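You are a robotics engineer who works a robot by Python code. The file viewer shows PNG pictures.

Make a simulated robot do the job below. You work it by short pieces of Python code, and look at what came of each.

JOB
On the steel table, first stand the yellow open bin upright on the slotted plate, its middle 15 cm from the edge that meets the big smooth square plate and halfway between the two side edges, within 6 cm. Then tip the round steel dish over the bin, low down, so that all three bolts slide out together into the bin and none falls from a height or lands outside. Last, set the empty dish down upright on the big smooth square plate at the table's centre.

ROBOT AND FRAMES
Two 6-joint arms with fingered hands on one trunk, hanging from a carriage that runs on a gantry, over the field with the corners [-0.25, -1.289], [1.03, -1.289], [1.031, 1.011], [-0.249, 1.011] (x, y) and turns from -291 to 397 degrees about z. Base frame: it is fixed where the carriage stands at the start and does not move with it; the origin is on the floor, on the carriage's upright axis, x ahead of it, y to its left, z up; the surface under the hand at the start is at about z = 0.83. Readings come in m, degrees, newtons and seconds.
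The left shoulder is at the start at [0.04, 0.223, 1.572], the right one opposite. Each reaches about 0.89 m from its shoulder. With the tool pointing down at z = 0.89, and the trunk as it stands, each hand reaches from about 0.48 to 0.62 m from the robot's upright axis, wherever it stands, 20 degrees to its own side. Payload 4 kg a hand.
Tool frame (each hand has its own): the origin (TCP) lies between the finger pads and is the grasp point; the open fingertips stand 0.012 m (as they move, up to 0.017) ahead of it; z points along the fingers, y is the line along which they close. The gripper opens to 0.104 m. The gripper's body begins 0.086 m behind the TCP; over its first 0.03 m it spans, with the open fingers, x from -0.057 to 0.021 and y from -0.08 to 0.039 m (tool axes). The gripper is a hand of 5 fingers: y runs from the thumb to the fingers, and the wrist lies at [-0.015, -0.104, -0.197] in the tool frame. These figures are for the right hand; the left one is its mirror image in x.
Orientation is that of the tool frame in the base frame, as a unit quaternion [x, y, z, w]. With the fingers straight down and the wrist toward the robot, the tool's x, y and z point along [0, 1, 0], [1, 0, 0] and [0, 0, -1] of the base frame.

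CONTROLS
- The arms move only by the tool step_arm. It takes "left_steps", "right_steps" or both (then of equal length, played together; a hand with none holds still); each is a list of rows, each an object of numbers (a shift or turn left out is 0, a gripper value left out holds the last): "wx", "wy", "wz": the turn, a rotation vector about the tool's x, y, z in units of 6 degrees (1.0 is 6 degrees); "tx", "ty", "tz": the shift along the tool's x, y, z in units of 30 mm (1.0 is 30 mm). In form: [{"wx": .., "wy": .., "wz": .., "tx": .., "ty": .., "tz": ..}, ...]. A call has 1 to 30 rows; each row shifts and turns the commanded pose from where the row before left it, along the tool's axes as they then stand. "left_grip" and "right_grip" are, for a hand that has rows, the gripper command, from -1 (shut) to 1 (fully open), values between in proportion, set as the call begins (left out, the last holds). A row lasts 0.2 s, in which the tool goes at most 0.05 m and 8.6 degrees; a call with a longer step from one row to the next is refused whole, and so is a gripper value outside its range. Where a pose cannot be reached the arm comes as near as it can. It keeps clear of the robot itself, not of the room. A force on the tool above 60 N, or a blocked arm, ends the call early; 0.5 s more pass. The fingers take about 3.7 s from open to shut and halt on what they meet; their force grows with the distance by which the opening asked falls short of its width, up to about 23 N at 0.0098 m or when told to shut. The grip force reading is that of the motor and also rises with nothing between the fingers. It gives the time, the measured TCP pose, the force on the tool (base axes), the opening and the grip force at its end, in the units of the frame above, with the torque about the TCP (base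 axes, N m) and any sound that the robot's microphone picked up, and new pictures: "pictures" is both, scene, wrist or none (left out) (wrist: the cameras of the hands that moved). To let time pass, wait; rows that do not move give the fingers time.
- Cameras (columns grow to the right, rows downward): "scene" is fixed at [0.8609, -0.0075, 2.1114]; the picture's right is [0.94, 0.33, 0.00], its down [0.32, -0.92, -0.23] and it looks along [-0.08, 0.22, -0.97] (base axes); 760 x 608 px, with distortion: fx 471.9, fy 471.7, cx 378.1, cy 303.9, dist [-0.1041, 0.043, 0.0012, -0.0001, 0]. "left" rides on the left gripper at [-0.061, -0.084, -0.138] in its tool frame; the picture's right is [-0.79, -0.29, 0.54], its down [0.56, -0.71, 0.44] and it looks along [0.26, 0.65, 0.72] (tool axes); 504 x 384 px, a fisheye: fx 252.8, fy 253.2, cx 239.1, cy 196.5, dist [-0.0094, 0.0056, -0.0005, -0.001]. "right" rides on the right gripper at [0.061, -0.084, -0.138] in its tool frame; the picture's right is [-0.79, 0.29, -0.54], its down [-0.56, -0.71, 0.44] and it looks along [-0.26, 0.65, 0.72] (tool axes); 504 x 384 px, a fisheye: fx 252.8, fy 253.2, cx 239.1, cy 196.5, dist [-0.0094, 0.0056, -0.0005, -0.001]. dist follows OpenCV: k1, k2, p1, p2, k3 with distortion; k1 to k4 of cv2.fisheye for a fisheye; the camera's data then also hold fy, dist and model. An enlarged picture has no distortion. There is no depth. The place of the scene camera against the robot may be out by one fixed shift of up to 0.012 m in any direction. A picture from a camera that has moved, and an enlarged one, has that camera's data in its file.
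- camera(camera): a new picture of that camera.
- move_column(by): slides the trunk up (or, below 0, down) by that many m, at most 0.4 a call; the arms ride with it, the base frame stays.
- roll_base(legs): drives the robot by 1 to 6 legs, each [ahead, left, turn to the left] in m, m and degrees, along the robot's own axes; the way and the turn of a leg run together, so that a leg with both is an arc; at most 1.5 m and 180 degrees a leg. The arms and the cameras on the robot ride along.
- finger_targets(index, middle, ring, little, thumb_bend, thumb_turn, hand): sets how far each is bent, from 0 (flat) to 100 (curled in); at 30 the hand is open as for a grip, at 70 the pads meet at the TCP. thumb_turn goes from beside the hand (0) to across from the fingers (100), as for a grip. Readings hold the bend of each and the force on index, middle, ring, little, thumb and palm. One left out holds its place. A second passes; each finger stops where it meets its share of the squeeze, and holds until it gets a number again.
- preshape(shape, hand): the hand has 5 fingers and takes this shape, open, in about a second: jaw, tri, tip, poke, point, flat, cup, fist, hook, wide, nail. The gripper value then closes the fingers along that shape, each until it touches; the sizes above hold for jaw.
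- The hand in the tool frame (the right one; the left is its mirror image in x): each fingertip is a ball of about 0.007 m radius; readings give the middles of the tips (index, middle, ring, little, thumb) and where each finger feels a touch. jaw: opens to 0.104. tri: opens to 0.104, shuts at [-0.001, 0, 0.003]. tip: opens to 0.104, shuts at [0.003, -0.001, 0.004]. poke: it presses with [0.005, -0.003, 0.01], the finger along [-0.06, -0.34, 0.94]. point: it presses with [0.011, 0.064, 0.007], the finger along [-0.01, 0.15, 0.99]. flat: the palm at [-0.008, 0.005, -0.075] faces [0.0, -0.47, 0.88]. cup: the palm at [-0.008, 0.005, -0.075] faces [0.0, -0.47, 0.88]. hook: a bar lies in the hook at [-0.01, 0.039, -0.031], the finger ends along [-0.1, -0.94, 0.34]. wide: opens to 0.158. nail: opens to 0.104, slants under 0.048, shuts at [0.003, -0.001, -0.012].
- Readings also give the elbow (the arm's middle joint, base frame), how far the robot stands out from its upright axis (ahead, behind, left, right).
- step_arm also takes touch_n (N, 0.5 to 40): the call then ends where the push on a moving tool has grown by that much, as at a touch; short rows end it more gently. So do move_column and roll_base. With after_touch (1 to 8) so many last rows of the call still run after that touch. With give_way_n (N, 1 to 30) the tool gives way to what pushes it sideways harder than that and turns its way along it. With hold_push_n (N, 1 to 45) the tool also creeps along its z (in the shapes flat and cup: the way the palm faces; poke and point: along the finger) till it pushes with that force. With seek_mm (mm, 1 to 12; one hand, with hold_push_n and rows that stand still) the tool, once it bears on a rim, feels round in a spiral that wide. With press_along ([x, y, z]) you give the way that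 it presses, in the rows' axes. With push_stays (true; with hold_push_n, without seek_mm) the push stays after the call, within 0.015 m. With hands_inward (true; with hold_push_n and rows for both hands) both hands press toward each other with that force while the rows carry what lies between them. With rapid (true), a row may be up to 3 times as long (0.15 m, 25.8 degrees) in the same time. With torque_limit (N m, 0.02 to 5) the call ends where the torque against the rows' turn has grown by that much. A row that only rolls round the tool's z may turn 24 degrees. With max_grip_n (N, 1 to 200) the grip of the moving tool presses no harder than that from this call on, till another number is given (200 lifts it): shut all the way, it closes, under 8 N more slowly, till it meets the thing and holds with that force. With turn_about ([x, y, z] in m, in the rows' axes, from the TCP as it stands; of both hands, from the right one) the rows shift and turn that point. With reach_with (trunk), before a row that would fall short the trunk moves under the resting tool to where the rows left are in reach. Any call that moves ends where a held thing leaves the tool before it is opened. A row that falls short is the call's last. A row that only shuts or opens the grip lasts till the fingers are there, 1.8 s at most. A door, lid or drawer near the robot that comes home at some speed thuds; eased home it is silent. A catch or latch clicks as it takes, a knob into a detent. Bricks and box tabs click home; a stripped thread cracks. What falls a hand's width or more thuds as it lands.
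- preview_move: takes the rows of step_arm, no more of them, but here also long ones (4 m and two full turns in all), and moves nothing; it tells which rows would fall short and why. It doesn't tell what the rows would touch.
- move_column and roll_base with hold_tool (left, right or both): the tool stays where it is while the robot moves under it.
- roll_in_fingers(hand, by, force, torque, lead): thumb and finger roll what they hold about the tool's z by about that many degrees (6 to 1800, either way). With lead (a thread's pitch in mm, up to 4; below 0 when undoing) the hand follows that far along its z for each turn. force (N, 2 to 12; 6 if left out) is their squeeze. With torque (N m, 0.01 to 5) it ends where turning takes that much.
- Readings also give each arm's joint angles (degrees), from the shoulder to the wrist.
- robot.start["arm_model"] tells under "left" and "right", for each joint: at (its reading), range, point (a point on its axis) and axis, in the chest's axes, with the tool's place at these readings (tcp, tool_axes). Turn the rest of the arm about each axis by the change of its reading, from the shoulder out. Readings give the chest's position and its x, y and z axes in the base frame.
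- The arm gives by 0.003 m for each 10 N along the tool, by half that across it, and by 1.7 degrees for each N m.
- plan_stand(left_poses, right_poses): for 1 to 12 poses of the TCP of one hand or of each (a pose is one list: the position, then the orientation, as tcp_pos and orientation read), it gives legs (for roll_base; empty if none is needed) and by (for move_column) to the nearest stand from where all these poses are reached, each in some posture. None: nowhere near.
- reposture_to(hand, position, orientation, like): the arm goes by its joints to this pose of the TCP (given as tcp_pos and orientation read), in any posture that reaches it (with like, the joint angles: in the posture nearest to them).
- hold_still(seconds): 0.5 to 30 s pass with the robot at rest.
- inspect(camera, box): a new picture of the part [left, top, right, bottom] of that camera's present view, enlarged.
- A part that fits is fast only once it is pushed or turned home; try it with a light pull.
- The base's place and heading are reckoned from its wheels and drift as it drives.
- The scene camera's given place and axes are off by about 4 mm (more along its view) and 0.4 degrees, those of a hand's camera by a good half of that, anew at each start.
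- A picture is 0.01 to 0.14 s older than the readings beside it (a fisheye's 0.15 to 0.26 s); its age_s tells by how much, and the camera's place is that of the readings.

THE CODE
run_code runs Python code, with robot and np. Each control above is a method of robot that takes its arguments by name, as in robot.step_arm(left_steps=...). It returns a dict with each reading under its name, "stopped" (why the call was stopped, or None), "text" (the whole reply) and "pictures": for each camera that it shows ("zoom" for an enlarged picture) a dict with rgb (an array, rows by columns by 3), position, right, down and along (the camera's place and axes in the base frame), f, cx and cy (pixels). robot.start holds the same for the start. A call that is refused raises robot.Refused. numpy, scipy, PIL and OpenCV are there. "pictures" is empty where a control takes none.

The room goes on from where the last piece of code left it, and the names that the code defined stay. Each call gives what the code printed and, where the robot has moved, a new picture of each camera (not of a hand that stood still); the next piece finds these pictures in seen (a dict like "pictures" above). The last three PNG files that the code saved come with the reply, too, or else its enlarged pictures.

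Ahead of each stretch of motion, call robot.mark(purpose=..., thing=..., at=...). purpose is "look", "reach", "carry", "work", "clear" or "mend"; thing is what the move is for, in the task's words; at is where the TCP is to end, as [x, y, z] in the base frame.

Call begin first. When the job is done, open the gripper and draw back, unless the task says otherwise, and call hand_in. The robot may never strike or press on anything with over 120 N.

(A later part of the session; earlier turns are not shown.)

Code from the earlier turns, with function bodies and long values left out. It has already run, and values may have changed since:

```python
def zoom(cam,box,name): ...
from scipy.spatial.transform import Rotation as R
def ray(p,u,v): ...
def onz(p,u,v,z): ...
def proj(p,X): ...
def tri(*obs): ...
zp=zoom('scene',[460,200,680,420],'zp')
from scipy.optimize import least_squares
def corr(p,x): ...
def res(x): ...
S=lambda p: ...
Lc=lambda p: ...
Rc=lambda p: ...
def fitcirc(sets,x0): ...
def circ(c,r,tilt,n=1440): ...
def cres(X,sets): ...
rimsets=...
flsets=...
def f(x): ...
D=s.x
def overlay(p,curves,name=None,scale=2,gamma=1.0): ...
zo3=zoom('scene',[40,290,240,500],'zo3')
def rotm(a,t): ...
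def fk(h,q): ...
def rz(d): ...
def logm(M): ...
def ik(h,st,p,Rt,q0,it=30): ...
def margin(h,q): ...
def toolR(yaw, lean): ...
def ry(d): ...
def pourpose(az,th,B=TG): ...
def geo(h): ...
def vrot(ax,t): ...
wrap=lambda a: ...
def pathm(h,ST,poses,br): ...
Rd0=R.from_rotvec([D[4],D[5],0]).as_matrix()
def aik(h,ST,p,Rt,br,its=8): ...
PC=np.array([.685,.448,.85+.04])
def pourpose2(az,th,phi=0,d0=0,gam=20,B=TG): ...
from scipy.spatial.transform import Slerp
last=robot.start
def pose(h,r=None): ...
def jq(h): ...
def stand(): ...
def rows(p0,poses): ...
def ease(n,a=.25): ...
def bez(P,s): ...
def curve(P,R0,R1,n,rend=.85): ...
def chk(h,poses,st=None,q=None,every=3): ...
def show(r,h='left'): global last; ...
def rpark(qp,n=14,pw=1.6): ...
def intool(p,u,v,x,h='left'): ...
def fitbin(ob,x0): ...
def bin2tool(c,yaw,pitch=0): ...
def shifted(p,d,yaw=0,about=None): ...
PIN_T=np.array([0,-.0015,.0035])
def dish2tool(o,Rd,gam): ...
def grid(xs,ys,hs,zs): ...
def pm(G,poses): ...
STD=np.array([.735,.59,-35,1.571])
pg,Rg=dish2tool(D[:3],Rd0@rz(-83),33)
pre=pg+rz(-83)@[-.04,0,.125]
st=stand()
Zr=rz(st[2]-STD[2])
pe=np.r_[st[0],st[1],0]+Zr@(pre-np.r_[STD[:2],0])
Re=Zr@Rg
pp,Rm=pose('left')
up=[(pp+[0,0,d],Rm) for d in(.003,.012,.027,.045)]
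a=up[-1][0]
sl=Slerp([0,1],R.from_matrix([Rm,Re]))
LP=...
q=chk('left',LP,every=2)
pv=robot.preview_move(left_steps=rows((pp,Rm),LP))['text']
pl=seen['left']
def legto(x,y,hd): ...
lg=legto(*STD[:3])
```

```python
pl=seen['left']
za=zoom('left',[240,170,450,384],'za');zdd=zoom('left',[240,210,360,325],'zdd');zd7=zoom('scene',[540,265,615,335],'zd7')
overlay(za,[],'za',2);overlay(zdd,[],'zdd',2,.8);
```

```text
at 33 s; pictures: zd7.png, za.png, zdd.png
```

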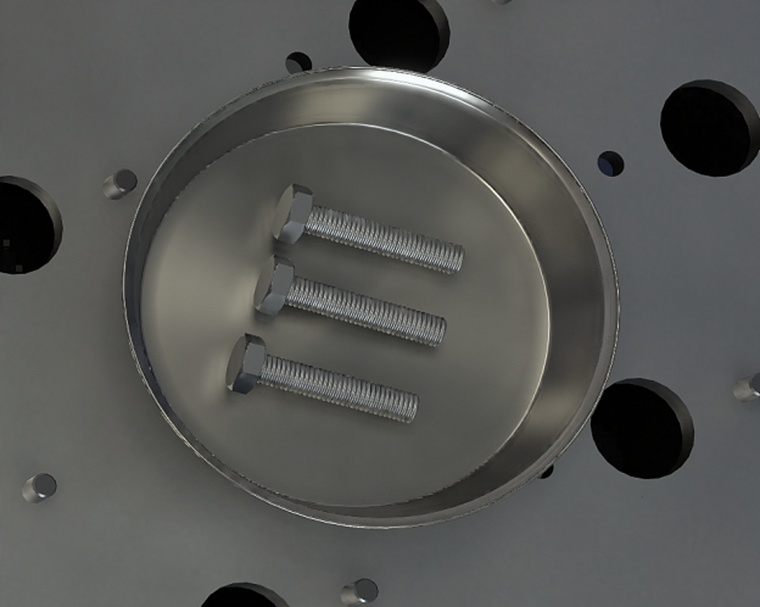

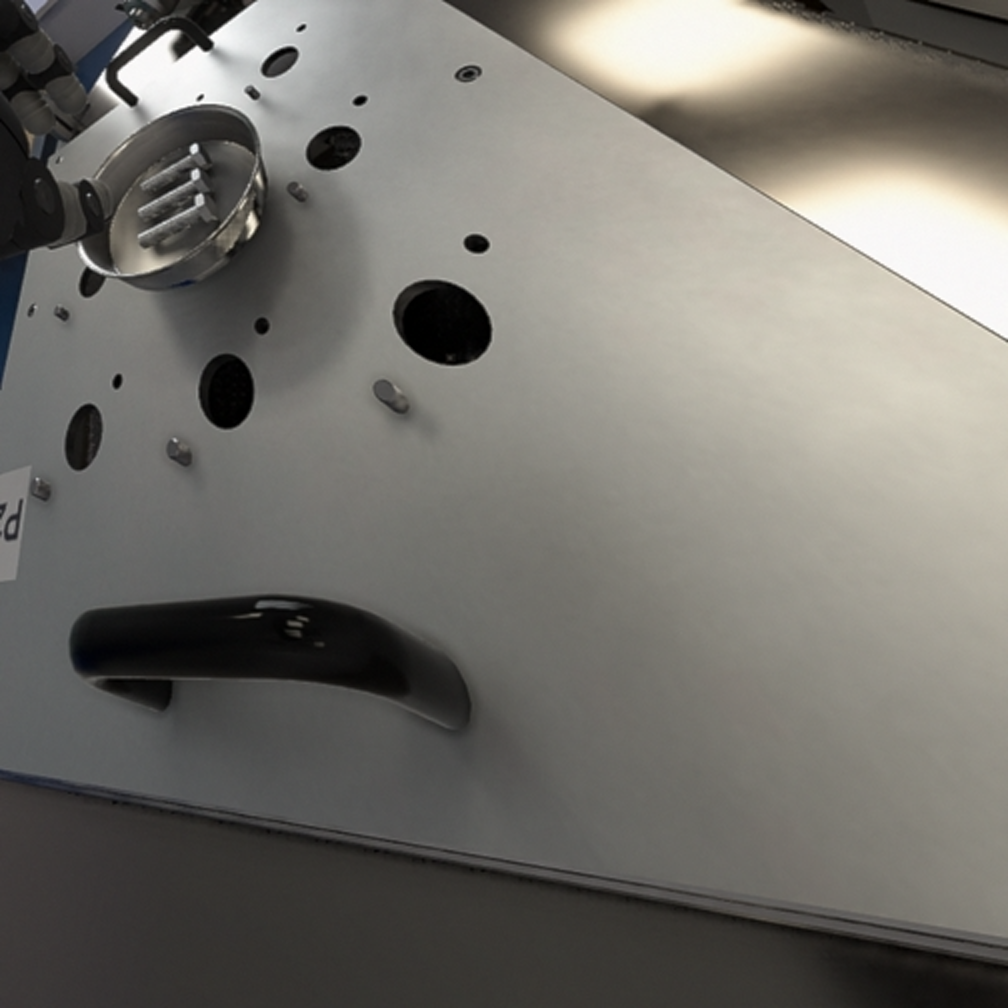

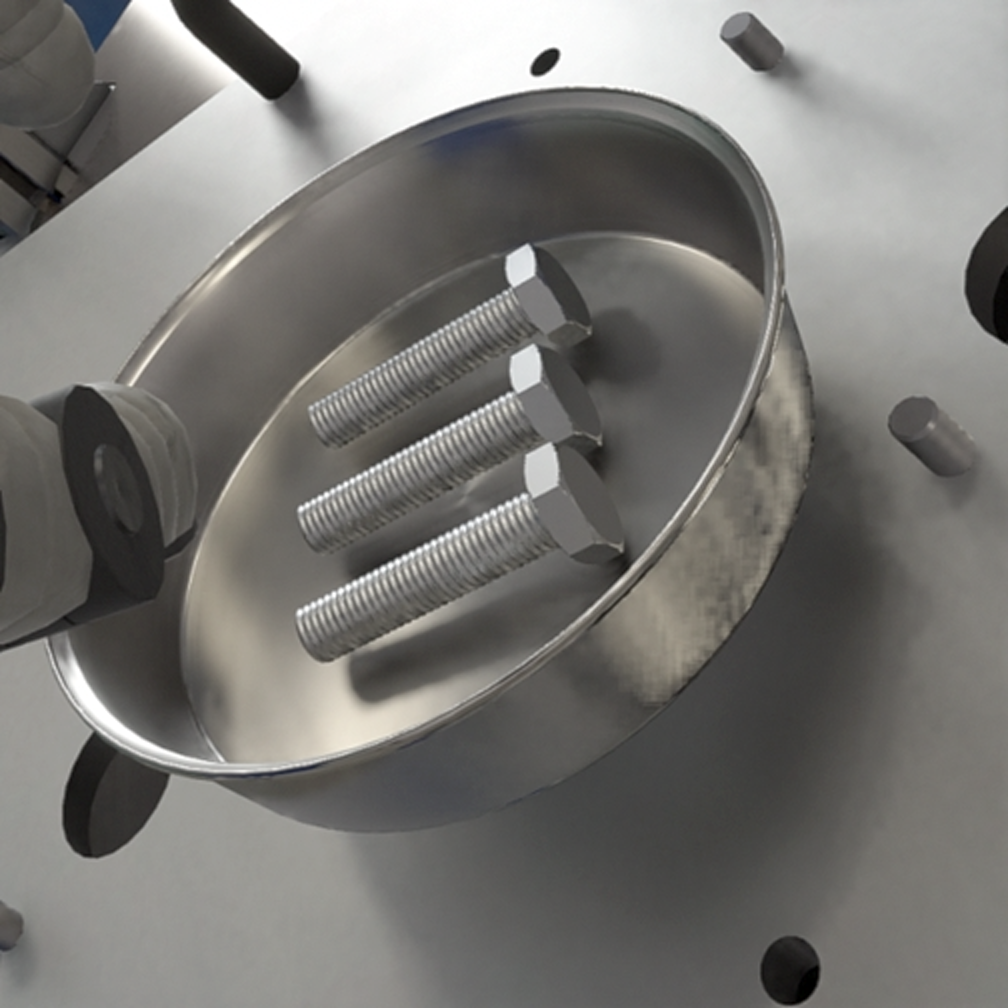

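```python
h2=lambda u,v:(u/2-.25,v/2-.25)
pairs=[((251,347),(280,62)),((277,252),(334,148)),((302,160),(442,322)),((399,190),(226.5,391)),((496,221),(83.5,437)),((219,359),(301,28)),((245.5,263),(360,100.5)),((270.5,171),(476.5,243)),((367,201.5),(262,325.5)),((465,233),(117.5,381.5)),((205,229),(468,73.5)),((318.5,392),(200,97.5))]
W=np.array([onz(S(zp),*a,.8615) for a,b in pairs]);U=np.array([h2(*b) for a,b in pairs])
pp,Rm=pose('left')
def locate(sets,about,tilt=False):
    f=lambda x:np.concatenate([(proj(shifted(p,x[:3],x[3],about),W)-U).ravel() for p,W,U in sets])
    s=least_squares(f,np.zeros(4),x_scale=[.01,.01,.01,1]);print('true = believed +',s.x,'rms',np.sqrt((s.fun**2).mean()));return s.x
LX=locate([(za,W,U)],pp);LA=pp.copy()
Lw=lambda p:shifted(p,LX[:3],LX[3],LA)
rimL=[h2(*x) for x in[(580,86),(783,270),(730,135),(400,135),(230,243),(130,362),(50,665),(100,737),(230,781),(400,748),(550,657),(680,530),(750,410)]]
flL=[h2(*x) for x in[(600,233),(740,273),(450,272),(300,385),(195,550),(183,660),(215,752)]]
obL=[h2(*x) for x in[(814,410),(790,535),(700,675),(550,790),(390,833),(310,822)]]
rs=[rimsets[0],(Lw(zdd),rimL)];fs=[flsets[0],(Lw(zdd),flL)];os_=[(Lw(zdd),obL)]
def f(x):
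    n=R.from_rotvec([x[4],x[5],0]).apply([0,0,1])
    return cres(circ(x[:3],x[3],x[4:6]),rs)+cres(circ(x[:3]-n*x[6],x[7],x[4:6]),fs)+cres(circ(x[:3]-n*x[8],x[9],x[4:6]),os_)
s=least_squares(f,np.r_[D[:9],.063],x_scale=.01,diff_step=1e-5);print(s.x,np.round(s.fun,1));D2=s.x
Rd2=R.from_rotvec([D2[4],D2[5],0]).as_matrix()
for a,b in[((462,260),(312,636)),((444,333),(311,531)),((416,410),(321,426)),((281,215),(592,492)),((263,287),(572,393)),((235,365),(563,285))]:
    X,e=tri((S(zd7),*a),(Lw(zdd),*h2(*b)));print(X,Rd2.T@(X-D2[:3]),e)
print('handle',onz(Lw(za),*h2(447,692),.8615),onz(Lw(za),*h2(160,690),.8615),[ (onz(Lw(za),*h2(230,638),z)[1].round(3),onz(S(zp),435,99,z)[1].round(3)) for z in(.89,.9,.91)])
```

```text
true = believed + [-0.0105 -0.0066 -0.0003 -0.019 ] rms 0.3752424566091665
[ 1.2686  0.4588  0.9077  0.0737  0.0792 -0.1238  0.0279  0.062   0.0294
  0.0626] [ 0.2  0.3 -0.3  0.1  1.5 -3.7  3.9 -0.4  0.5 -0.6  0.1 -0.9  1.3 -1.4
 -0.3 -0.7 -0.1  1.3 -0.3  0.4 -0.8 -0.6  0.6 -1.2  1.1  0.3  2.4 -2.8
  0.3  0.4  0.5 -0.9  0.5 -0.6  0.   0.7 -0.1 -0.3  0.3  0.  -0.6]
[1.2988 0.4853 0.8919] [ 0.0279  0.025  -0.0215] [0.0005, 0.0005]
[1.2995 0.4609 0.8898] [ 0.0285  0.0006 -0.0217] [0.0004, 0.0004]
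[1.2976 0.4346 0.8875] [ 0.0264 -0.0259 -0.0217] [0.0004, 0.0004]
[1.2431 0.483  0.8877] [-0.0279  0.0227 -0.0186] [0.0001, 0.0001]
[1.244  0.459  0.8852] [-0.0272 -0.0014 -0.0192] [0.0001, 0.0001]
[1.2419 0.4319 0.8835] [-0.0293 -0.0286 -0.0185] [0.0, 0.0]
handle [1.2195 0.6563 0.8615] [1.3251 0.6573 0.8615] [(np.float64(0.651), np.float64(0.665)), (np.float64(0.653), np.float64(0.66)), (np.float64(0.655), np.float64(0.654))]
at 33 s; pictures: none, as the robot has not moved
```

```python
OPEN=np.array(last['left_fingertips']);SHUT=np.array([[-.006,.004,.005],[.010,.0036,.0034],[.026,.002,.0005],[.044,.0028,-.012],[0,-.009,.003]])
def rx(d):return rotm([1,0,0],np.radians(d))
def wall(X):
    r=np.hypot(X[...,0],X[...,1]);return ((.0623+.0102*(X[...,2]+.028)/.028)-r)*np.cos(np.radians(20))
def graspRel(gam,roll,lat,dep):
    Rt=rx(-roll)@toolR(0,gam);rr=.0623+.0102*(.028-dep)/.028;pin=np.array([-np.sqrt(rr**2-lat**2),-lat,-dep]);return pin-Rt@PIN_T,Rt
for prm in[(37,0,.015,.0195),(37,8,.015,.018),(37,8,.024,.018),(37,12,.02,.018),(37,12,.026,.018),(33,10,.022,.019)]:
    t,Rt=graspRel(*prm);print(prm,'centre in tool',(-Rt.T@t).round(3))
    for i in range(5):
        ss=np.linspace(0,1.3,131);X=t+(OPEN[i]+(SHUT[i]-OPEN[i])*ss[:,None])@Rt.T;d=wall(X)*(1 if i<4 else -1);k=np.argmax(d<.0065)
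        print('   ',i,'open gap',round(d[0]-.0065,4),'closure',ss[k].round(2),'centre depth',(-X[k,2]).round(4),'open depth',(-X[0,2]).round(4))
```

```text
(37, 0, 0.015, 0.0195) centre in tool [0.015 0.061 0.026]
    0 open gap 0.0121 closure 0.83 centre depth 0.0154 open depth 0.0059
    1 open gap 0.0162 closure 0.99 centre depth 0.0163 open depth 0.0065
    2 open gap 0.015 closure 0.83 centre depth 0.0129 open depth 0.0028
    3 open gap 0.0049 closure 0.33 centre depth -0.0038 open depth -0.008
    4 open gap 0.0135 closure 1.06 centre depth 0.0231 open depth 0.032
(37, 8, 0.015, 0.018) centre in tool [0.012 0.062 0.026]
    0 open gap 0.0132 closure 0.86 centre depth 0.0134 open depth 0.0035
    1 open gap 0.0158 closure 0.96 centre depth 0.0159 open depth 0.0066
    2 open gap 0.013 closure 0.75 centre depth 0.0142 open depth 0.0054
    3 open gap 0.0009 closure 0.07 centre depth -0.0018 open depth -0.0026
    4 open gap 0.0137 closure 1.07 centre depth 0.0215 open depth 0.0303
(37, 8, 0.024, 0.018) centre in tool [0.021 0.06  0.024]
    0 open gap 0.0114 closure 0.79 centre depth 0.0126 open depth 0.0035
    1 open gap 0.017 closure 1.04 centre depth 0.0167 open depth 0.0066
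    2 open gap 0.0175 closure 0.95 centre depth 0.0166 open depth 0.0054
    3 open gap 0.0075 closure 0.5 centre depth 0.0034 open depth -0.0026
    4 open gap 0.0134 closure 1.05 centre depth 0.0217 open depth 0.0303
(37, 12, 0.02, 0.018) centre in tool [0.016 0.062 0.024]
    0 open gap 0.0128 closure 0.84 centre depth 0.0128 open depth 0.0031
    1 open gap 0.0163 closure 0.99 centre depth 0.0169 open depth 0.0075
    2 open gap 0.0146 closure 0.82 centre depth 0.0169 open depth 0.0075
    3 open gap 0.0026 closure 0.2 centre depth 0.0033 open depth 0.001
    4 open gap 0.0138 closure 1.06 centre depth 0.0215 open depth 0.0301
(37, 12, 0.026, 0.018) centre in tool [0.022 0.061 0.022]
    0 open gap 0.0116 closure 0.79 centre depth 0.0123 open depth 0.0031
    1 open gap 0.0171 closure 1.05 centre depth 0.0175 open depth 0.0075
    2 open gap 0.0177 closure 0.96 centre depth 0.0185 open depth 0.0075
    3 open gap 0.0072 closure 0.5 centre depth 0.0068 open depth 0.001
    4 open gap 0.0135 closure 1.06 centre depth 0.0215 open depth 0.0301
(33, 10, 0.022, 0.019) centre in tool [0.018 0.063 0.018]
    0 open gap 0.0123 closure 0.82 centre depth 0.0143 open depth 0.0056
    1 open gap 0.017 closure 1.02 centre depth 0.0181 open depth 0.0093
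    2 open gap 0.0167 closure 0.9 centre depth 0.0181 open depth 0.0086
    3 open gap 0.0064 closure 0.44 centre depth 0.0056 open depth 0.0009
    4 open gap 0.0139 closure 1.06 centre depth 0.0222 open depth 0.03
at 33 s; pictures: none, as the robot has not moved
```

```python
tG,RG=graspRel(34,8,.023,.0195)
def w2b(p,Rm):return rz(-LX[3])@(p-LX[:3]-LA)+LA,rz(-LX[3])@Rm
def b2w(p,Rm):return rz(LX[3])@(p-LA)+LA+LX[:3],rz(LX[3])@Rm
Rdg=Rd2@rz(-86)
pg,Rg=w2b(D2[:3]+Rdg@tG,Rdg@RG);adir=Rdg@[-np.sin(np.radians(18)),0,np.cos(np.radians(18))]
pp,Rm=pose('left');pre=pg+adir*.04
LP=curve([pp,pre+adir*.035,pre],Rm,Rg,7);q=chk('left',LP);chk('left',[(pg,Rg)],q=q)
print('handle top in tool',[(Rg.T@(np.array([x,.656,.916])-LX[:3]-pg)).round(3) for x in(1.22,1.27)])
pv=robot.preview_move(left_steps=rows((pp,Rm),LP+[(pg,Rg)]))['text'];print(pv)
if pv.startswith('every row'):
    robot.mark(purpose='reach',thing='round steel dish',at=pg.tolist())
    show(robot.step_arm(left_steps=rows((pp,Rm),LP),pictures='both'));cmd=LP[-1]
    zdd=zoom('left',[190,140,380,330],'zdd');zd7=zoom('scene',[530,230,640,335],'zd7')
    cur=[(circ(D2[:3],D2[3],D2[4:6],90),(255,0,0)),(circ(D2[:3]-Rd2[:,2]*D2[6],D2[7],D2[4:6],90),(0,255,0))]
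    pw,Rw=b2w(*pose('left'));tips=[(pw+np.array(last['left_fingertips'])@Rw.T,(0,255,255))]
    overlay(Lw(zdd),cur+tips,'zdd',2,.8);overlay(S(zd7),cur+tips,'zd7',1.5,.8)
```

```text
0 [1.237 0.564 1.014] [-11.  26.  93.  91. -44. -86.] 0.0 49
3 [1.244 0.547 0.968] [ -1.  22.  75.  94. -53. -94.] 0.0 45
6 [1.249 0.536 0.932] [   8.   19.   57.   97.  -58. -103.] 0.0 42
0 [1.254 0.527 0.894] [  22.   17.   28.  102.  -62. -121.] 0.0182 26
handle top in tool [array([-0.014, -0.108, -0.088]), array([ 0.036, -0.104, -0.086])]
left hand would fall short: row 8 (row 8: the arm is stretched; short by 0.005 m and 0.0 degrees; the last pose is in reach with the trunk moved by -0.1 m; with reach_with the robot looks for a place from which the rows are in reach)
left fingertips at the last pose, as now bent (base frame): [[1.248, 0.506, 0.901], [1.265, 0.507, 0.901], [1.283, 0.51, 0.905], [1.303, 0.517, 0.915], [1.252, 0.545, 0.88]]
at 33 s; pictures: scene
```

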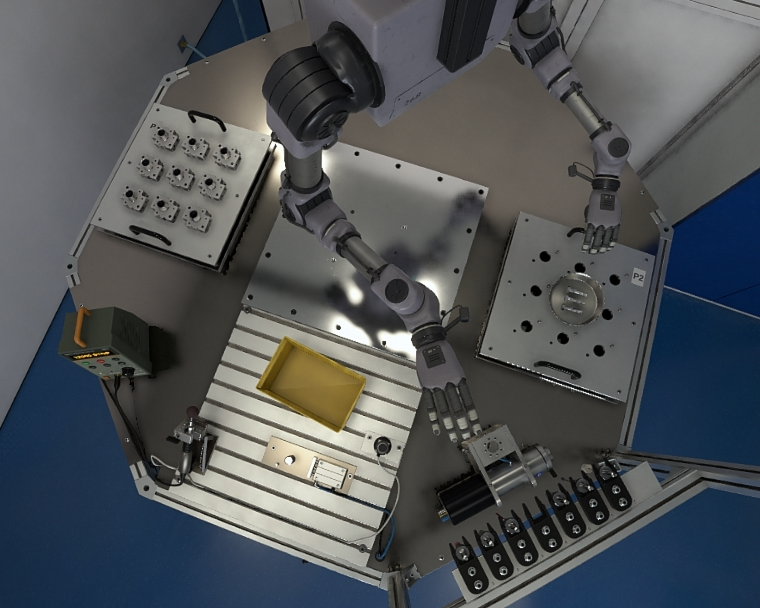

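```python
robot.mark(purpose='reach',thing='round steel dish',at=pg.tolist())
last=robot.move_column(by=-.04);print(last['stopped'])
pp,Rm=pose('left')
LP=curve([pp,pre+adir*.02,pre],Rm,Rg,6);q=chk('left',LP);chk('left',[(pg,Rg)],q=q)
pv=robot.preview_move(left_steps=rows((pp,Rm),LP+[(pg,Rg)]))['text'];print(pv)
if pv.startswith('every row'):
    show(robot.step_arm(left_steps=rows((pp,Rm),LP),pictures='both'));cmd=LP[-1]
    zdd=zoom('left',[190,140,380,330],'zdd');zd7=zoom('scene',[530,230,640,335],'zd7')
    cur=[(circ(D2[:3],D2[3],D2[4:6],90),(255,0,0)),(circ(D2[:3]-Rd2[:,2]*D2[6],D2[7],D2[4:6],90),(0,255,0))]
    pw,Rw=b2w(*pose('left'));tips=[(pw+np.array(last['left_fingertips'])@Rw.T,(0,255,255))]
    overlay(Lw(zdd),cur+tips,'zdd',2,.8);overlay(S(zd7),cur+tips,'zd7',1.5,.8)
```

```text
None
0 [1.237 0.564 0.976] [-11.  26.  94.  91. -45. -86.] 0.0001 49
3 [1.246 0.542 0.947] [ -1.  23.  79.  93. -54. -89.] 0.0 46
5 [1.249 0.536 0.932] [  2.  21.  72.  94. -57. -92.] 0.0001 44
0 [1.254 0.527 0.894] [  10.   19.   56.   96.  -58. -103.] 0.0 42
every row is in reach
left fingertips at the last pose, as now bent (base frame): [[1.249, 0.506, 0.901], [1.266, 0.507, 0.901], [1.284, 0.509, 0.905], [1.303, 0.517, 0.915], [1.253, 0.545, 0.88]]
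stopped: None
clock: 35.2
left_tcp_pos: [1.2479, 0.5353, 0.9318]
left_orientation: [0.965, 0.036, 0.004, 0.261]
left_force: [-0.1, 0.7, -0.5]
left_ft_torque: [-0.01, 0.01, -0.01]
left_opening: 0.0298
left_gripper_force: 0.0
left_shape: jaw
left_bend: [60.0, 59.0, 59.0, 59.0, 58.0, 100.0]
left_finger forces: [0.1, 0.0, 0.0, 0.0, 0.0, 0.0]
left_fingertips: [[-0.0074, 0.0213, 0.0036], [0.0105, 0.0206, 0.0039], [0.0282, 0.022, 0.0003], [0.0475, 0.0225, -0.0128], [-0.0003, -0.0226, 0.0032]]
left_joint angles: [2.4, 21.2, 0.0, 71.9, 93.9, -56.7, -92.2]
left_elbow: [0.9871, 0.822, 1.2115]
left joints allow a turn about the tool's z of: [100.0, -230.0]
trunk travel left (down, up): [-0.704, 0.096]
robot x, y, heading: [0.7295, 0.574, -33.3]
stands out: [0.571, 0.094, 0.468, 0.357]
chest position: [0.7288, 0.5759, 1.5305]
chest axes: [[0.8375, -0.5465, 0.0001], [0.5465, 0.8375, 0.0], [-0.0001, 0.0, 1.0]]
at 35 s; pictures: scene, right, left, zdd.png, zd7.png
```

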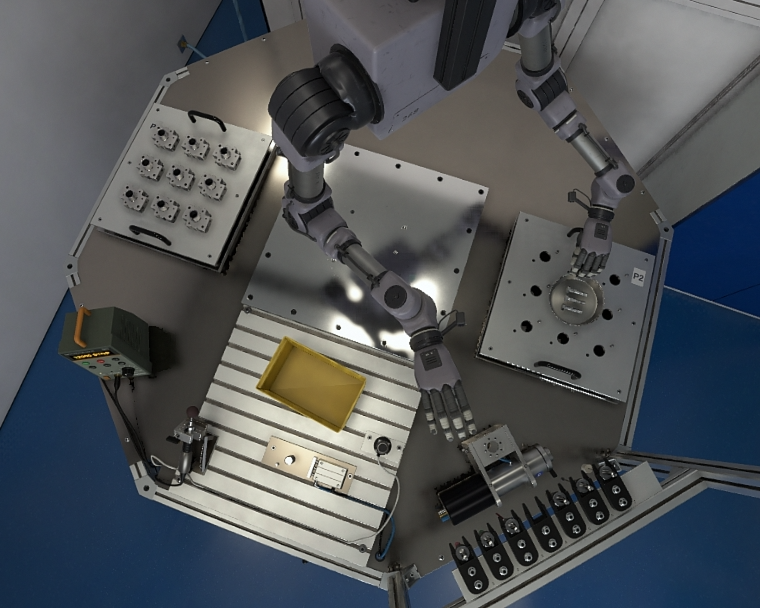

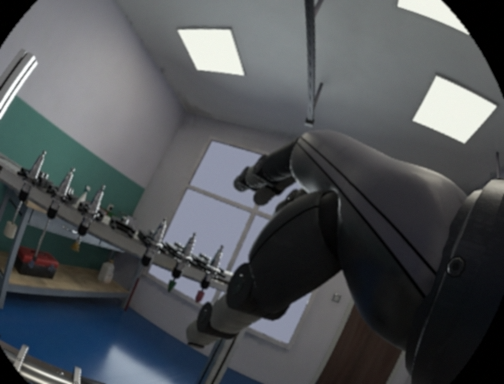

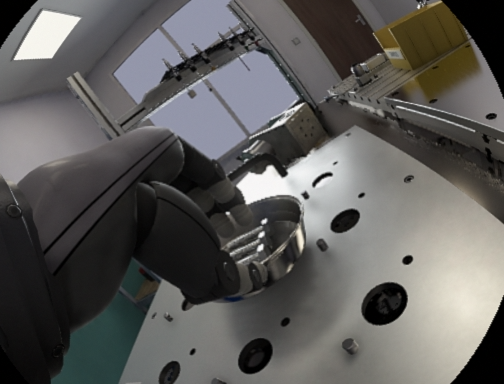

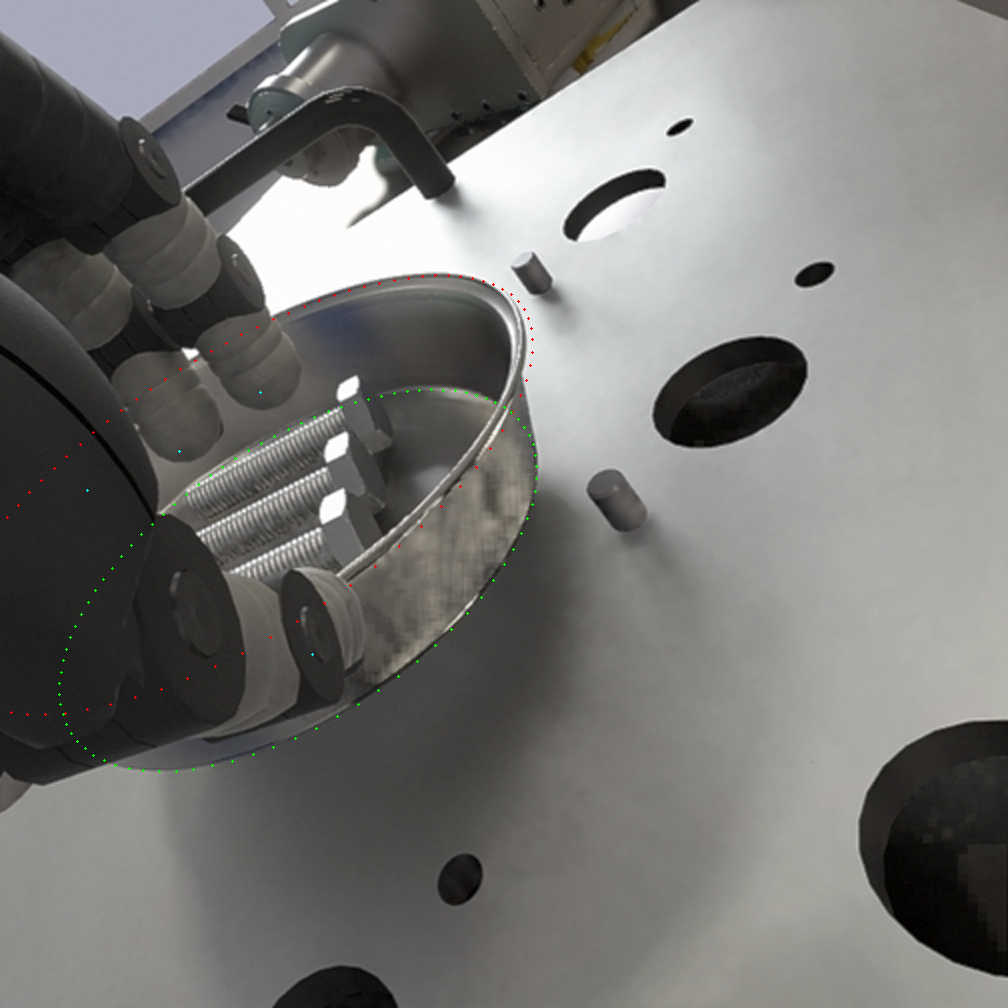

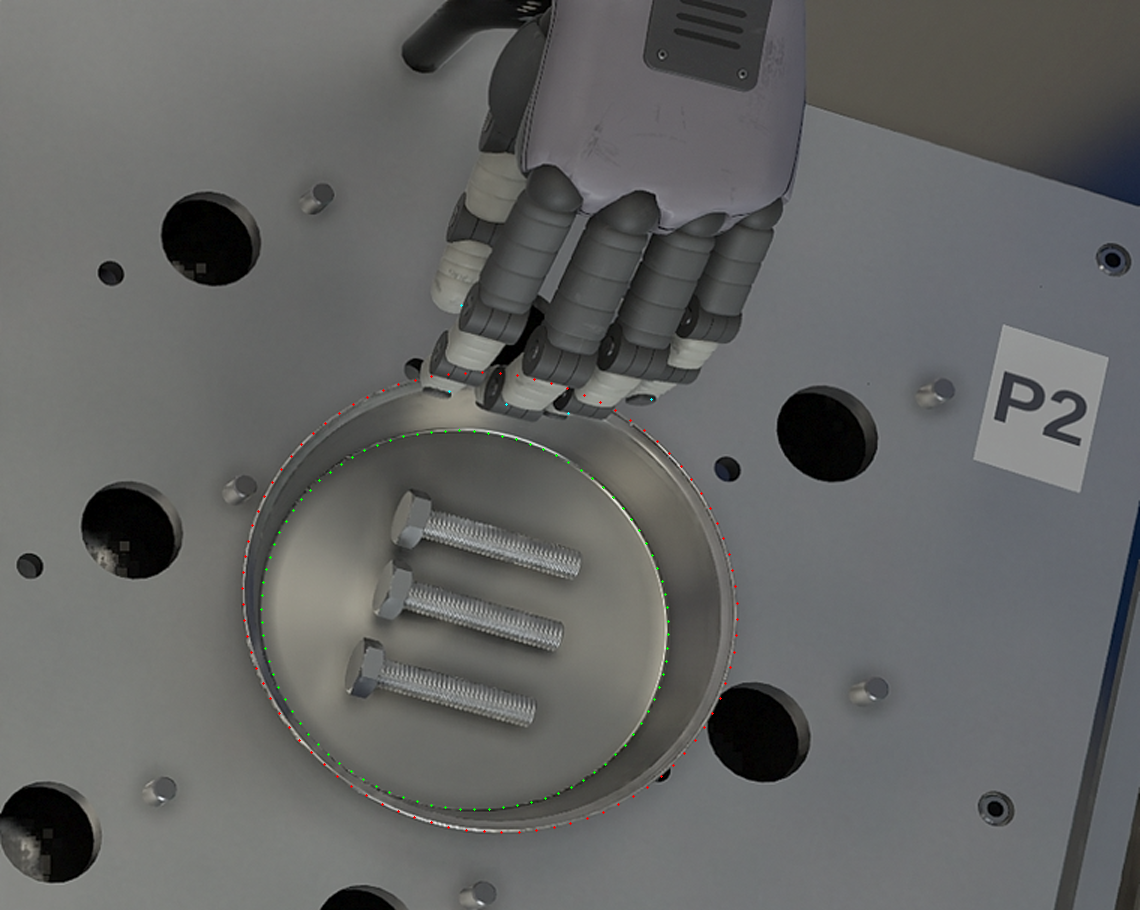

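```python
pp,Rm=pose('left');pe=pg-adir*.001
LP=curve([pp,pe],Rm,Rg,7)
r=robot.step_arm(left_steps=rows((pp,Rm),LP),touch_n=3);print(r['stopped'],r['left_tcp_pos'],pe,r['left_finger forces'],r['left_force'])
if r['stopped'] is None and max(r['left_finger forces'])<.8:
    r=robot.step_arm(left_steps=[{}],left_grip=-1,pictures='both')
show(r);cmd=(pe,Rg)
def dishviews(o,Rd,box):
    global zdd,zd7
    zdd=zoom('left',[170,120,340,300],'zdd');zd7=zoom('scene',box,'zd7')
    cur=[(Rd@circ([0,0,0],.0737,[0,0],90).T).T+o,(Rd@circ([0,0,-.028],.062,[0,0],90).T).T+o];cur=list(zip(cur,[(255,0,0),(0,255,0)]))
    overlay(Lw(zdd),cur,'zdd',2,.8);overlay(S(zd7),cur,'zd7',1.5,.8)
dishviews(D2[:3],Rd2,[530,230,640,335])
```

```text
None [1.2546, 0.527, 0.8937] [1.2543 0.5266 0.8928] [0.1, 0.0, 0.0, 0.1, 0.1, 0.1] [-0.1, -0.1, -0.1]
stopped: None
clock: 39.3
left_tcp_pos: [1.2538, 0.5261, 0.8933]
left_orientation: [0.966, 0.037, 0.004, 0.256]
left_force: [0.1, -1.2, 0.3]
left_mean force: [0.15, -0.51, 0.18]
left_ft_torque: [0.01, -0.02, -0.05]
left_opening: 0.0001
left_gripper_force: 23.5
left_shape: jaw
left_bend: [70.0, 71.0, 71.0, 69.0, 69.0, 100.0]
left_finger forces: [8.5, 3.3, 1.9, 0.9, 13.8, 0.1]
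left_fingertips: [[-0.0061, 0.0074, 0.0039], [0.0094, 0.0024, 0.0042], [0.026, 0.0029, 0.0007], [0.0449, 0.0088, -0.0122], [-0.0003, -0.0069, 0.0019]]
left_touch: [[-0.0076, 0.0024, 0.0041], [0.008, -0.0015, 0.0029], [0.027, -0.0017, 0.0005], [0.0478, 0.0053, -0.0134], [0.001, -0.0024, 0.0031]]
left_joint angles: [9.8, 18.4, 0.0, 55.5, 95.5, -58.5, -102.6]
left_elbow: [1.0163, 0.7848, 1.2153]
left joints allow a turn about the tool's z of: [40.0, -60.0]
trunk travel left (down, up): [-0.704, 0.096]
robot x, y, heading: [0.7295, 0.574, -33.3]
stands out: [0.571, 0.094, 0.461, 0.357]
chest position: [0.7287, 0.5757, 1.5305]
chest axes: [[0.8374, -0.5466, 0.0001], [0.5466, 0.8374, -0.0002], [0.0, 0.0002, 1.0]]
at 39 s; pictures: scene, left, zdd.png, zd7.png
```

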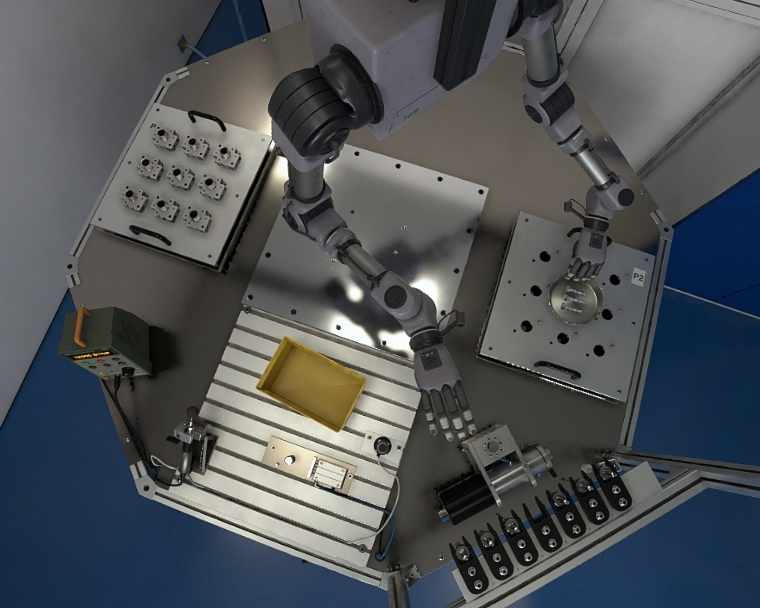

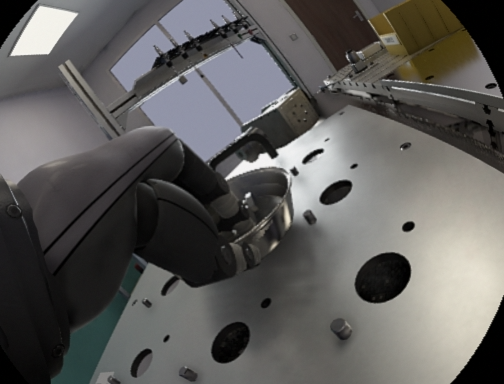

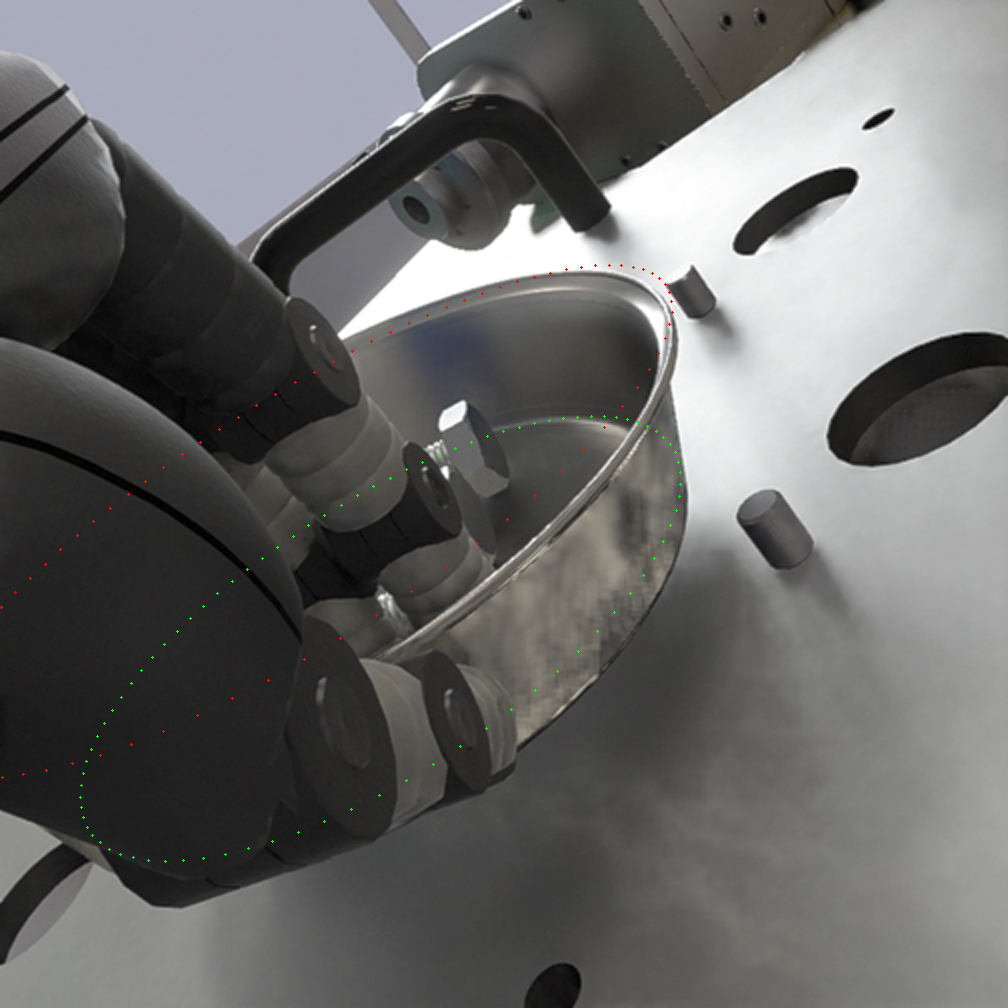

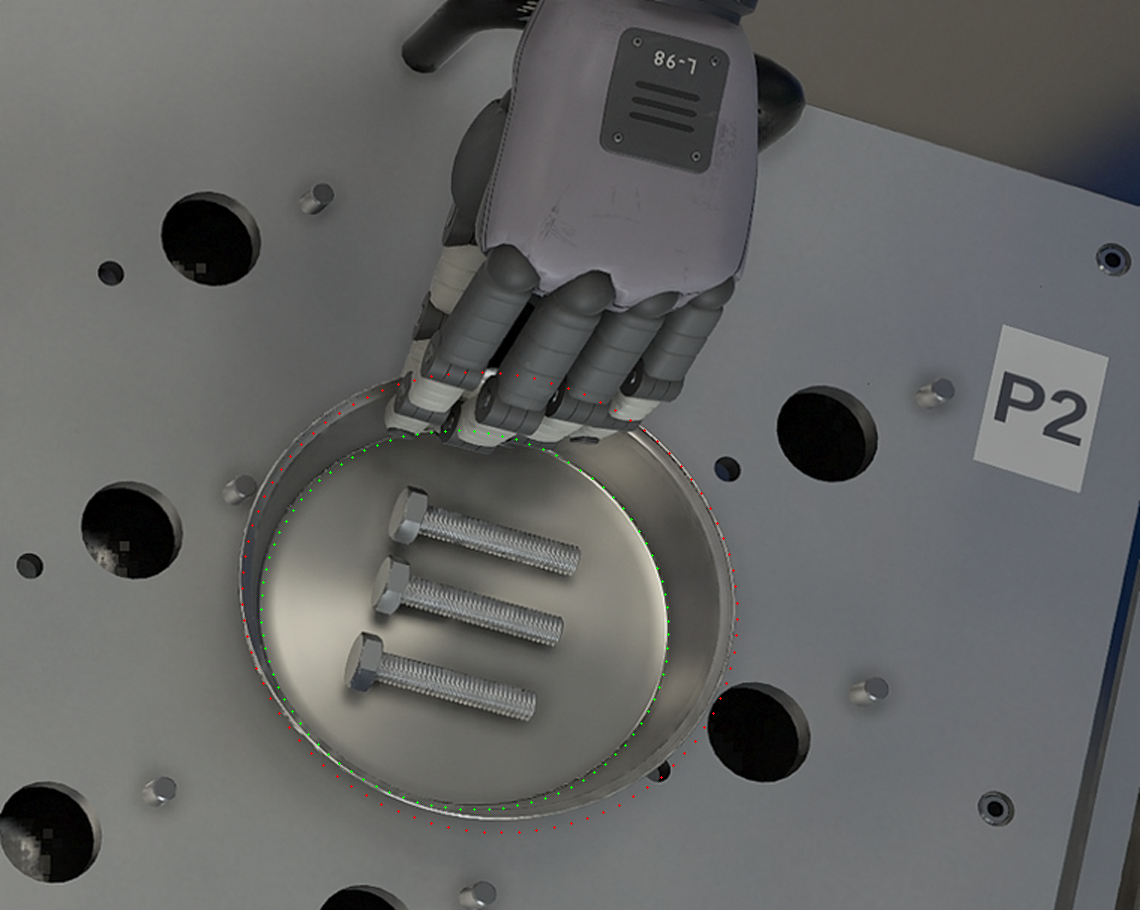

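```python
Rlev=rz(-86)@ry(-3)@RG
pe=cmd[0]+[0,.002,.045]
LP=curve([cmd[0],pe],cmd[1],Rlev,8,1.0)
robot.mark(purpose='carry',thing='round steel dish',at=[.675,.12,1.03])
show(robot.step_arm(left_steps=rows(cmd,LP),pictures='both'));cmd=LP[-1]
def dishpose(tG,RG):
    pw,Rw=b2w(*pose('left'));Rd=Rw@RG.T;return pw-Rd@tG,Rd
dishviews(*dishpose(tG,RG),[530,225,645,335])
```

```text
stopped: None
clock: 41.2
left_tcp_pos: [1.2547, 0.5305, 0.9378]
left_orientation: [0.946, 0.055, -0.054, 0.315]
left_force: [-0.2, 0.6, -5.1]
left_ft_torque: [0.25, 0.11, 0.0]
left_opening: 0.0001
left_gripper_force: 22.9
left_shape: jaw
left_bend: [67.0, 71.0, 71.0, 70.0, 70.0, 100.0]
left_finger forces: [18.9, 4.4, 2.2, 1.4, 26.8, 0.0]
left_fingertips: [[-0.0056, 0.0089, 0.0052], [0.0103, 0.0015, 0.0029], [0.0259, 0.0019, 0.0], [0.0451, 0.0065, -0.012], [-0.002, -0.0064, 0.002]]
left_touch: [[-0.0079, 0.0072, -0.0012], [0.0077, -0.0016, 0.0004], [0.0262, -0.0029, -0.0023], [0.0446, 0.0024, -0.011], [0.0003, -0.0019, 0.0053]]
left_joint angles: [8.4, 22.1, 0.0, 59.6, 104.4, -63.2, -96.0]
left_elbow: [1.0196, 0.8071, 1.2176]
left joints allow a turn about the tool's z of: [40.0, -240.0]
trunk travel left (down, up): [-0.704, 0.096]
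robot x, y, heading: [0.7295, 0.574, -33.3]
stands out: [0.57, 0.094, 0.479, 0.357]
chest position: [0.7285, 0.5759, 1.5305]
chest axes: [[0.8374, -0.5465, -0.0002], [0.5465, 0.8374, -0.0001], [0.0003, 0.0, 1.0]]
at 41 s; pictures: scene, left, zdd.png, zd7.png
```

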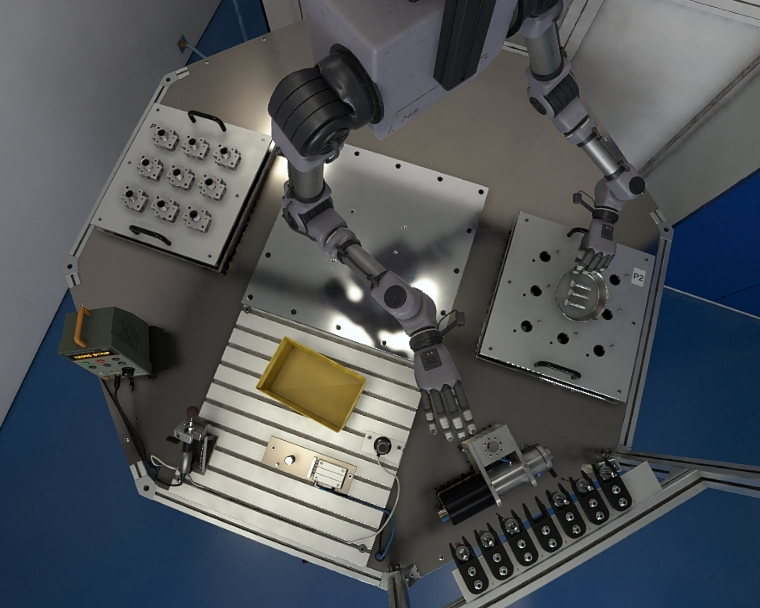

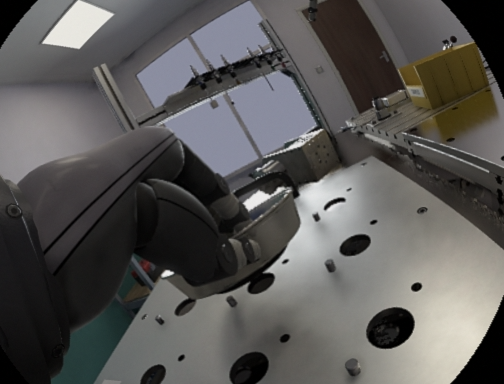

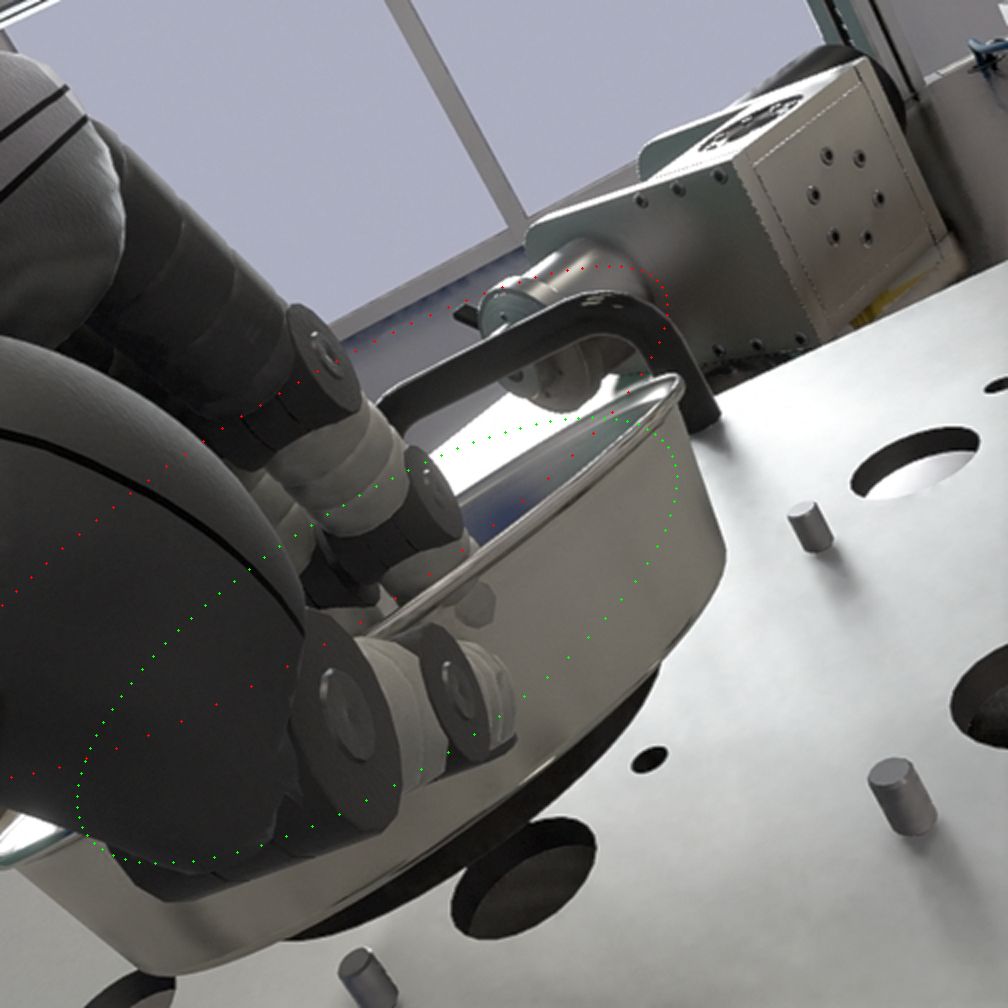

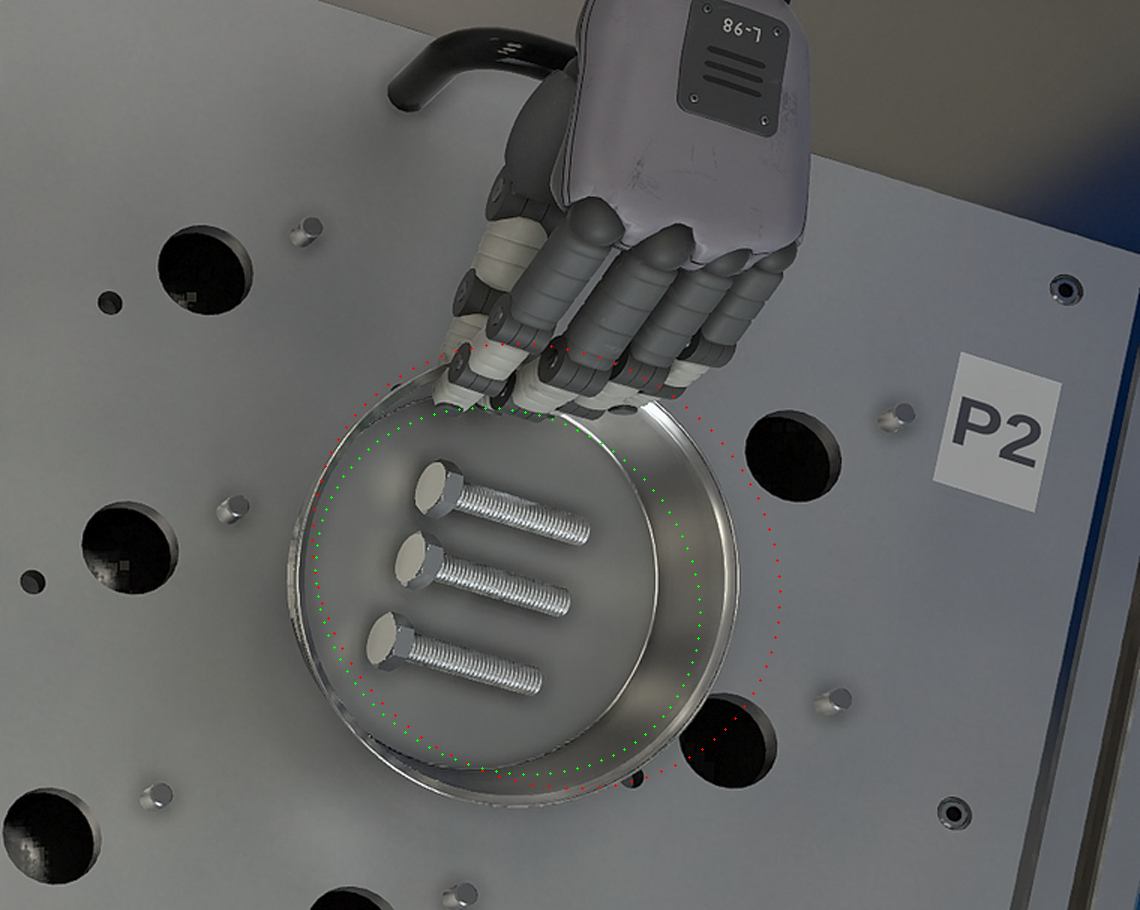

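```python
h15=lambda u,v:((u+.5)/1.5-.5,(v+.5)/1.5-.5)
RIM=circ([0,0,0],.0737,[0,0]);FLO=circ([0,0,-.0279],.062,[0,0]);OBT=circ([0,0,-.0294],.0626,[0,0])
def fitdish(o0,R0,rs,fs,os_):
    def f(x):
        Rd=R0@R.from_rotvec([x[3]-1,x[4]-1,0]).as_matrix();return cres(RIM@Rd.T+x[:3],rs)+cres(FLO@Rd.T+x[:3],fs)+cres(OBT@Rd.T+x[:3],os_)
    s=least_squares(f,np.r_[o0,1,1],x_scale=.01,diff_step=1e-6,loss='soft_l1');x=s.x
    Rd=R0@R.from_rotvec([x[3]-1,x[4]-1,0]).as_matrix();print('o',x[:3],'n',Rd[:,2],'tilt',np.degrees(np.arccos(Rd[2,2])),np.round(s.fun,1));return x[:3],Rd
o0,R0=dishpose(tG,RG)
o3,R3=fitdish(o0+[0,0,-.02],R0@ry(15),
 [(S(zd7),[h15(*x) for x in[(740,580),(520,808),(415,778),(335,700),(650,762),(715,680),(700,445),(400,387)]]),(Lw(zdd),[h2(*x) for x in[(686,383),(600,479),(500,560),(420,615),(500,470),(600,400),(5,866)]])],
 [(S(zd7),[h15(*x) for x in[(657,590),(625,470),(600,715),(480,770)]])],
 [(Lw(zdd),[h2(*x) for x in[(727,555),(700,620),(600,715),(450,828),(300,925),(170,977)]]),(S(zd7),[h15(286,580)])])
pw,Rw=b2w(*pose('left'));tG2,RG2=R3.T@(pw-o3),R3.T@Rw
print('tool z in dish',RG2[:,2],np.degrees(np.arctan2(RG2[0,2],-RG2[2,2])),'tool x',RG2[:,0],'centre in tool',-RG2.T@tG2)
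for nm in('left_fingertips','left_touch'):
    X=tG2+np.array(last[nm])@RG2.T;print(nm,np.c_[X,wall(X)])
o_,d_=ray(Lw(zdd),*h2(520,825));o_=R3.T@(o_-o3);d_=R3.T@d_
for z in(-.036,-.039,-.042):X=o_+d_*(z-o_[2])/d_[2];print(z,np.hypot(*X[:2]),[np.hypot(*(lambda o,d:(R3.T@(o-o3)+R3.T@d*(z-(R3.T@(o-o3))[2])/(R3.T@d)[2])[:2])(*ray(Lw(zdd),*h2(*uv)))).round(4) for uv in[(655,675),(625,735),(400,905),(300,940)]])
old=zdd;zdd2=zoom('left',[170,120,340,300],'zdd2')
cur=[(RIM[::16]@R3.T+o3,(255,0,0)),(OBT[::16]@R3.T+o3,(0,255,0))];overlay(Lw(zdd2),cur,'zdd2',2,.8);
```

```text
o [1.2731 0.4662 0.9325] n [ 0.1343 -0.1924  0.9721] tilt 13.572578443111741 [-0.2  0.9 -0.6 -1.2 -0.8 -1.7  1.2 -1.2  0.2  4.6  5.1  3.3 -3.1  1.5
  0.3 -0.9  1.3 -2.3  0.8 -2.7 -0.5 -4.1 -6.5 -4.2 -0.1  3. ]
tool z in dish [ 0.7444 -0.0353 -0.6668] 48.14819402048448 tool x [ 0.0351  0.9993 -0.0137] centre in tool [0.0252 0.0468 0.0368]
left_fingertips [[-0.0499 -0.0292 -0.0068  0.0115]
 [-0.056  -0.0131 -0.011   0.0104]
 [-0.0573  0.0026 -0.009   0.0111]
 [-0.0625  0.0222  0.0022  0.0066]
 [-0.0623 -0.0252 -0.0161 -0.0006]]
left_touch [[-0.0559 -0.0312 -0.0038  0.0067]
 [-0.06   -0.0156 -0.0116  0.0059]
 [-0.0622  0.003  -0.011   0.0058]
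 [-0.0645  0.0217 -0.0015  0.0037]
 [-0.0568 -0.0231 -0.015   0.0054]]
-0.036 0.05246687690838258 [np.float64(0.0465), np.float64(0.0529), np.float64(0.0522), np.float64(0.0482)]
-0.039 0.04282885186102379 [np.float64(0.0414), np.float64(0.0447), np.float64(0.0436), np.float64(0.0432)]
-0.042 0.033201302279824915 [np.float64(0.0388), np.float64(0.0375), np.float64(0.0355), np.float64(0.0405)]
at 41 s; pictures: zdd2.png
```

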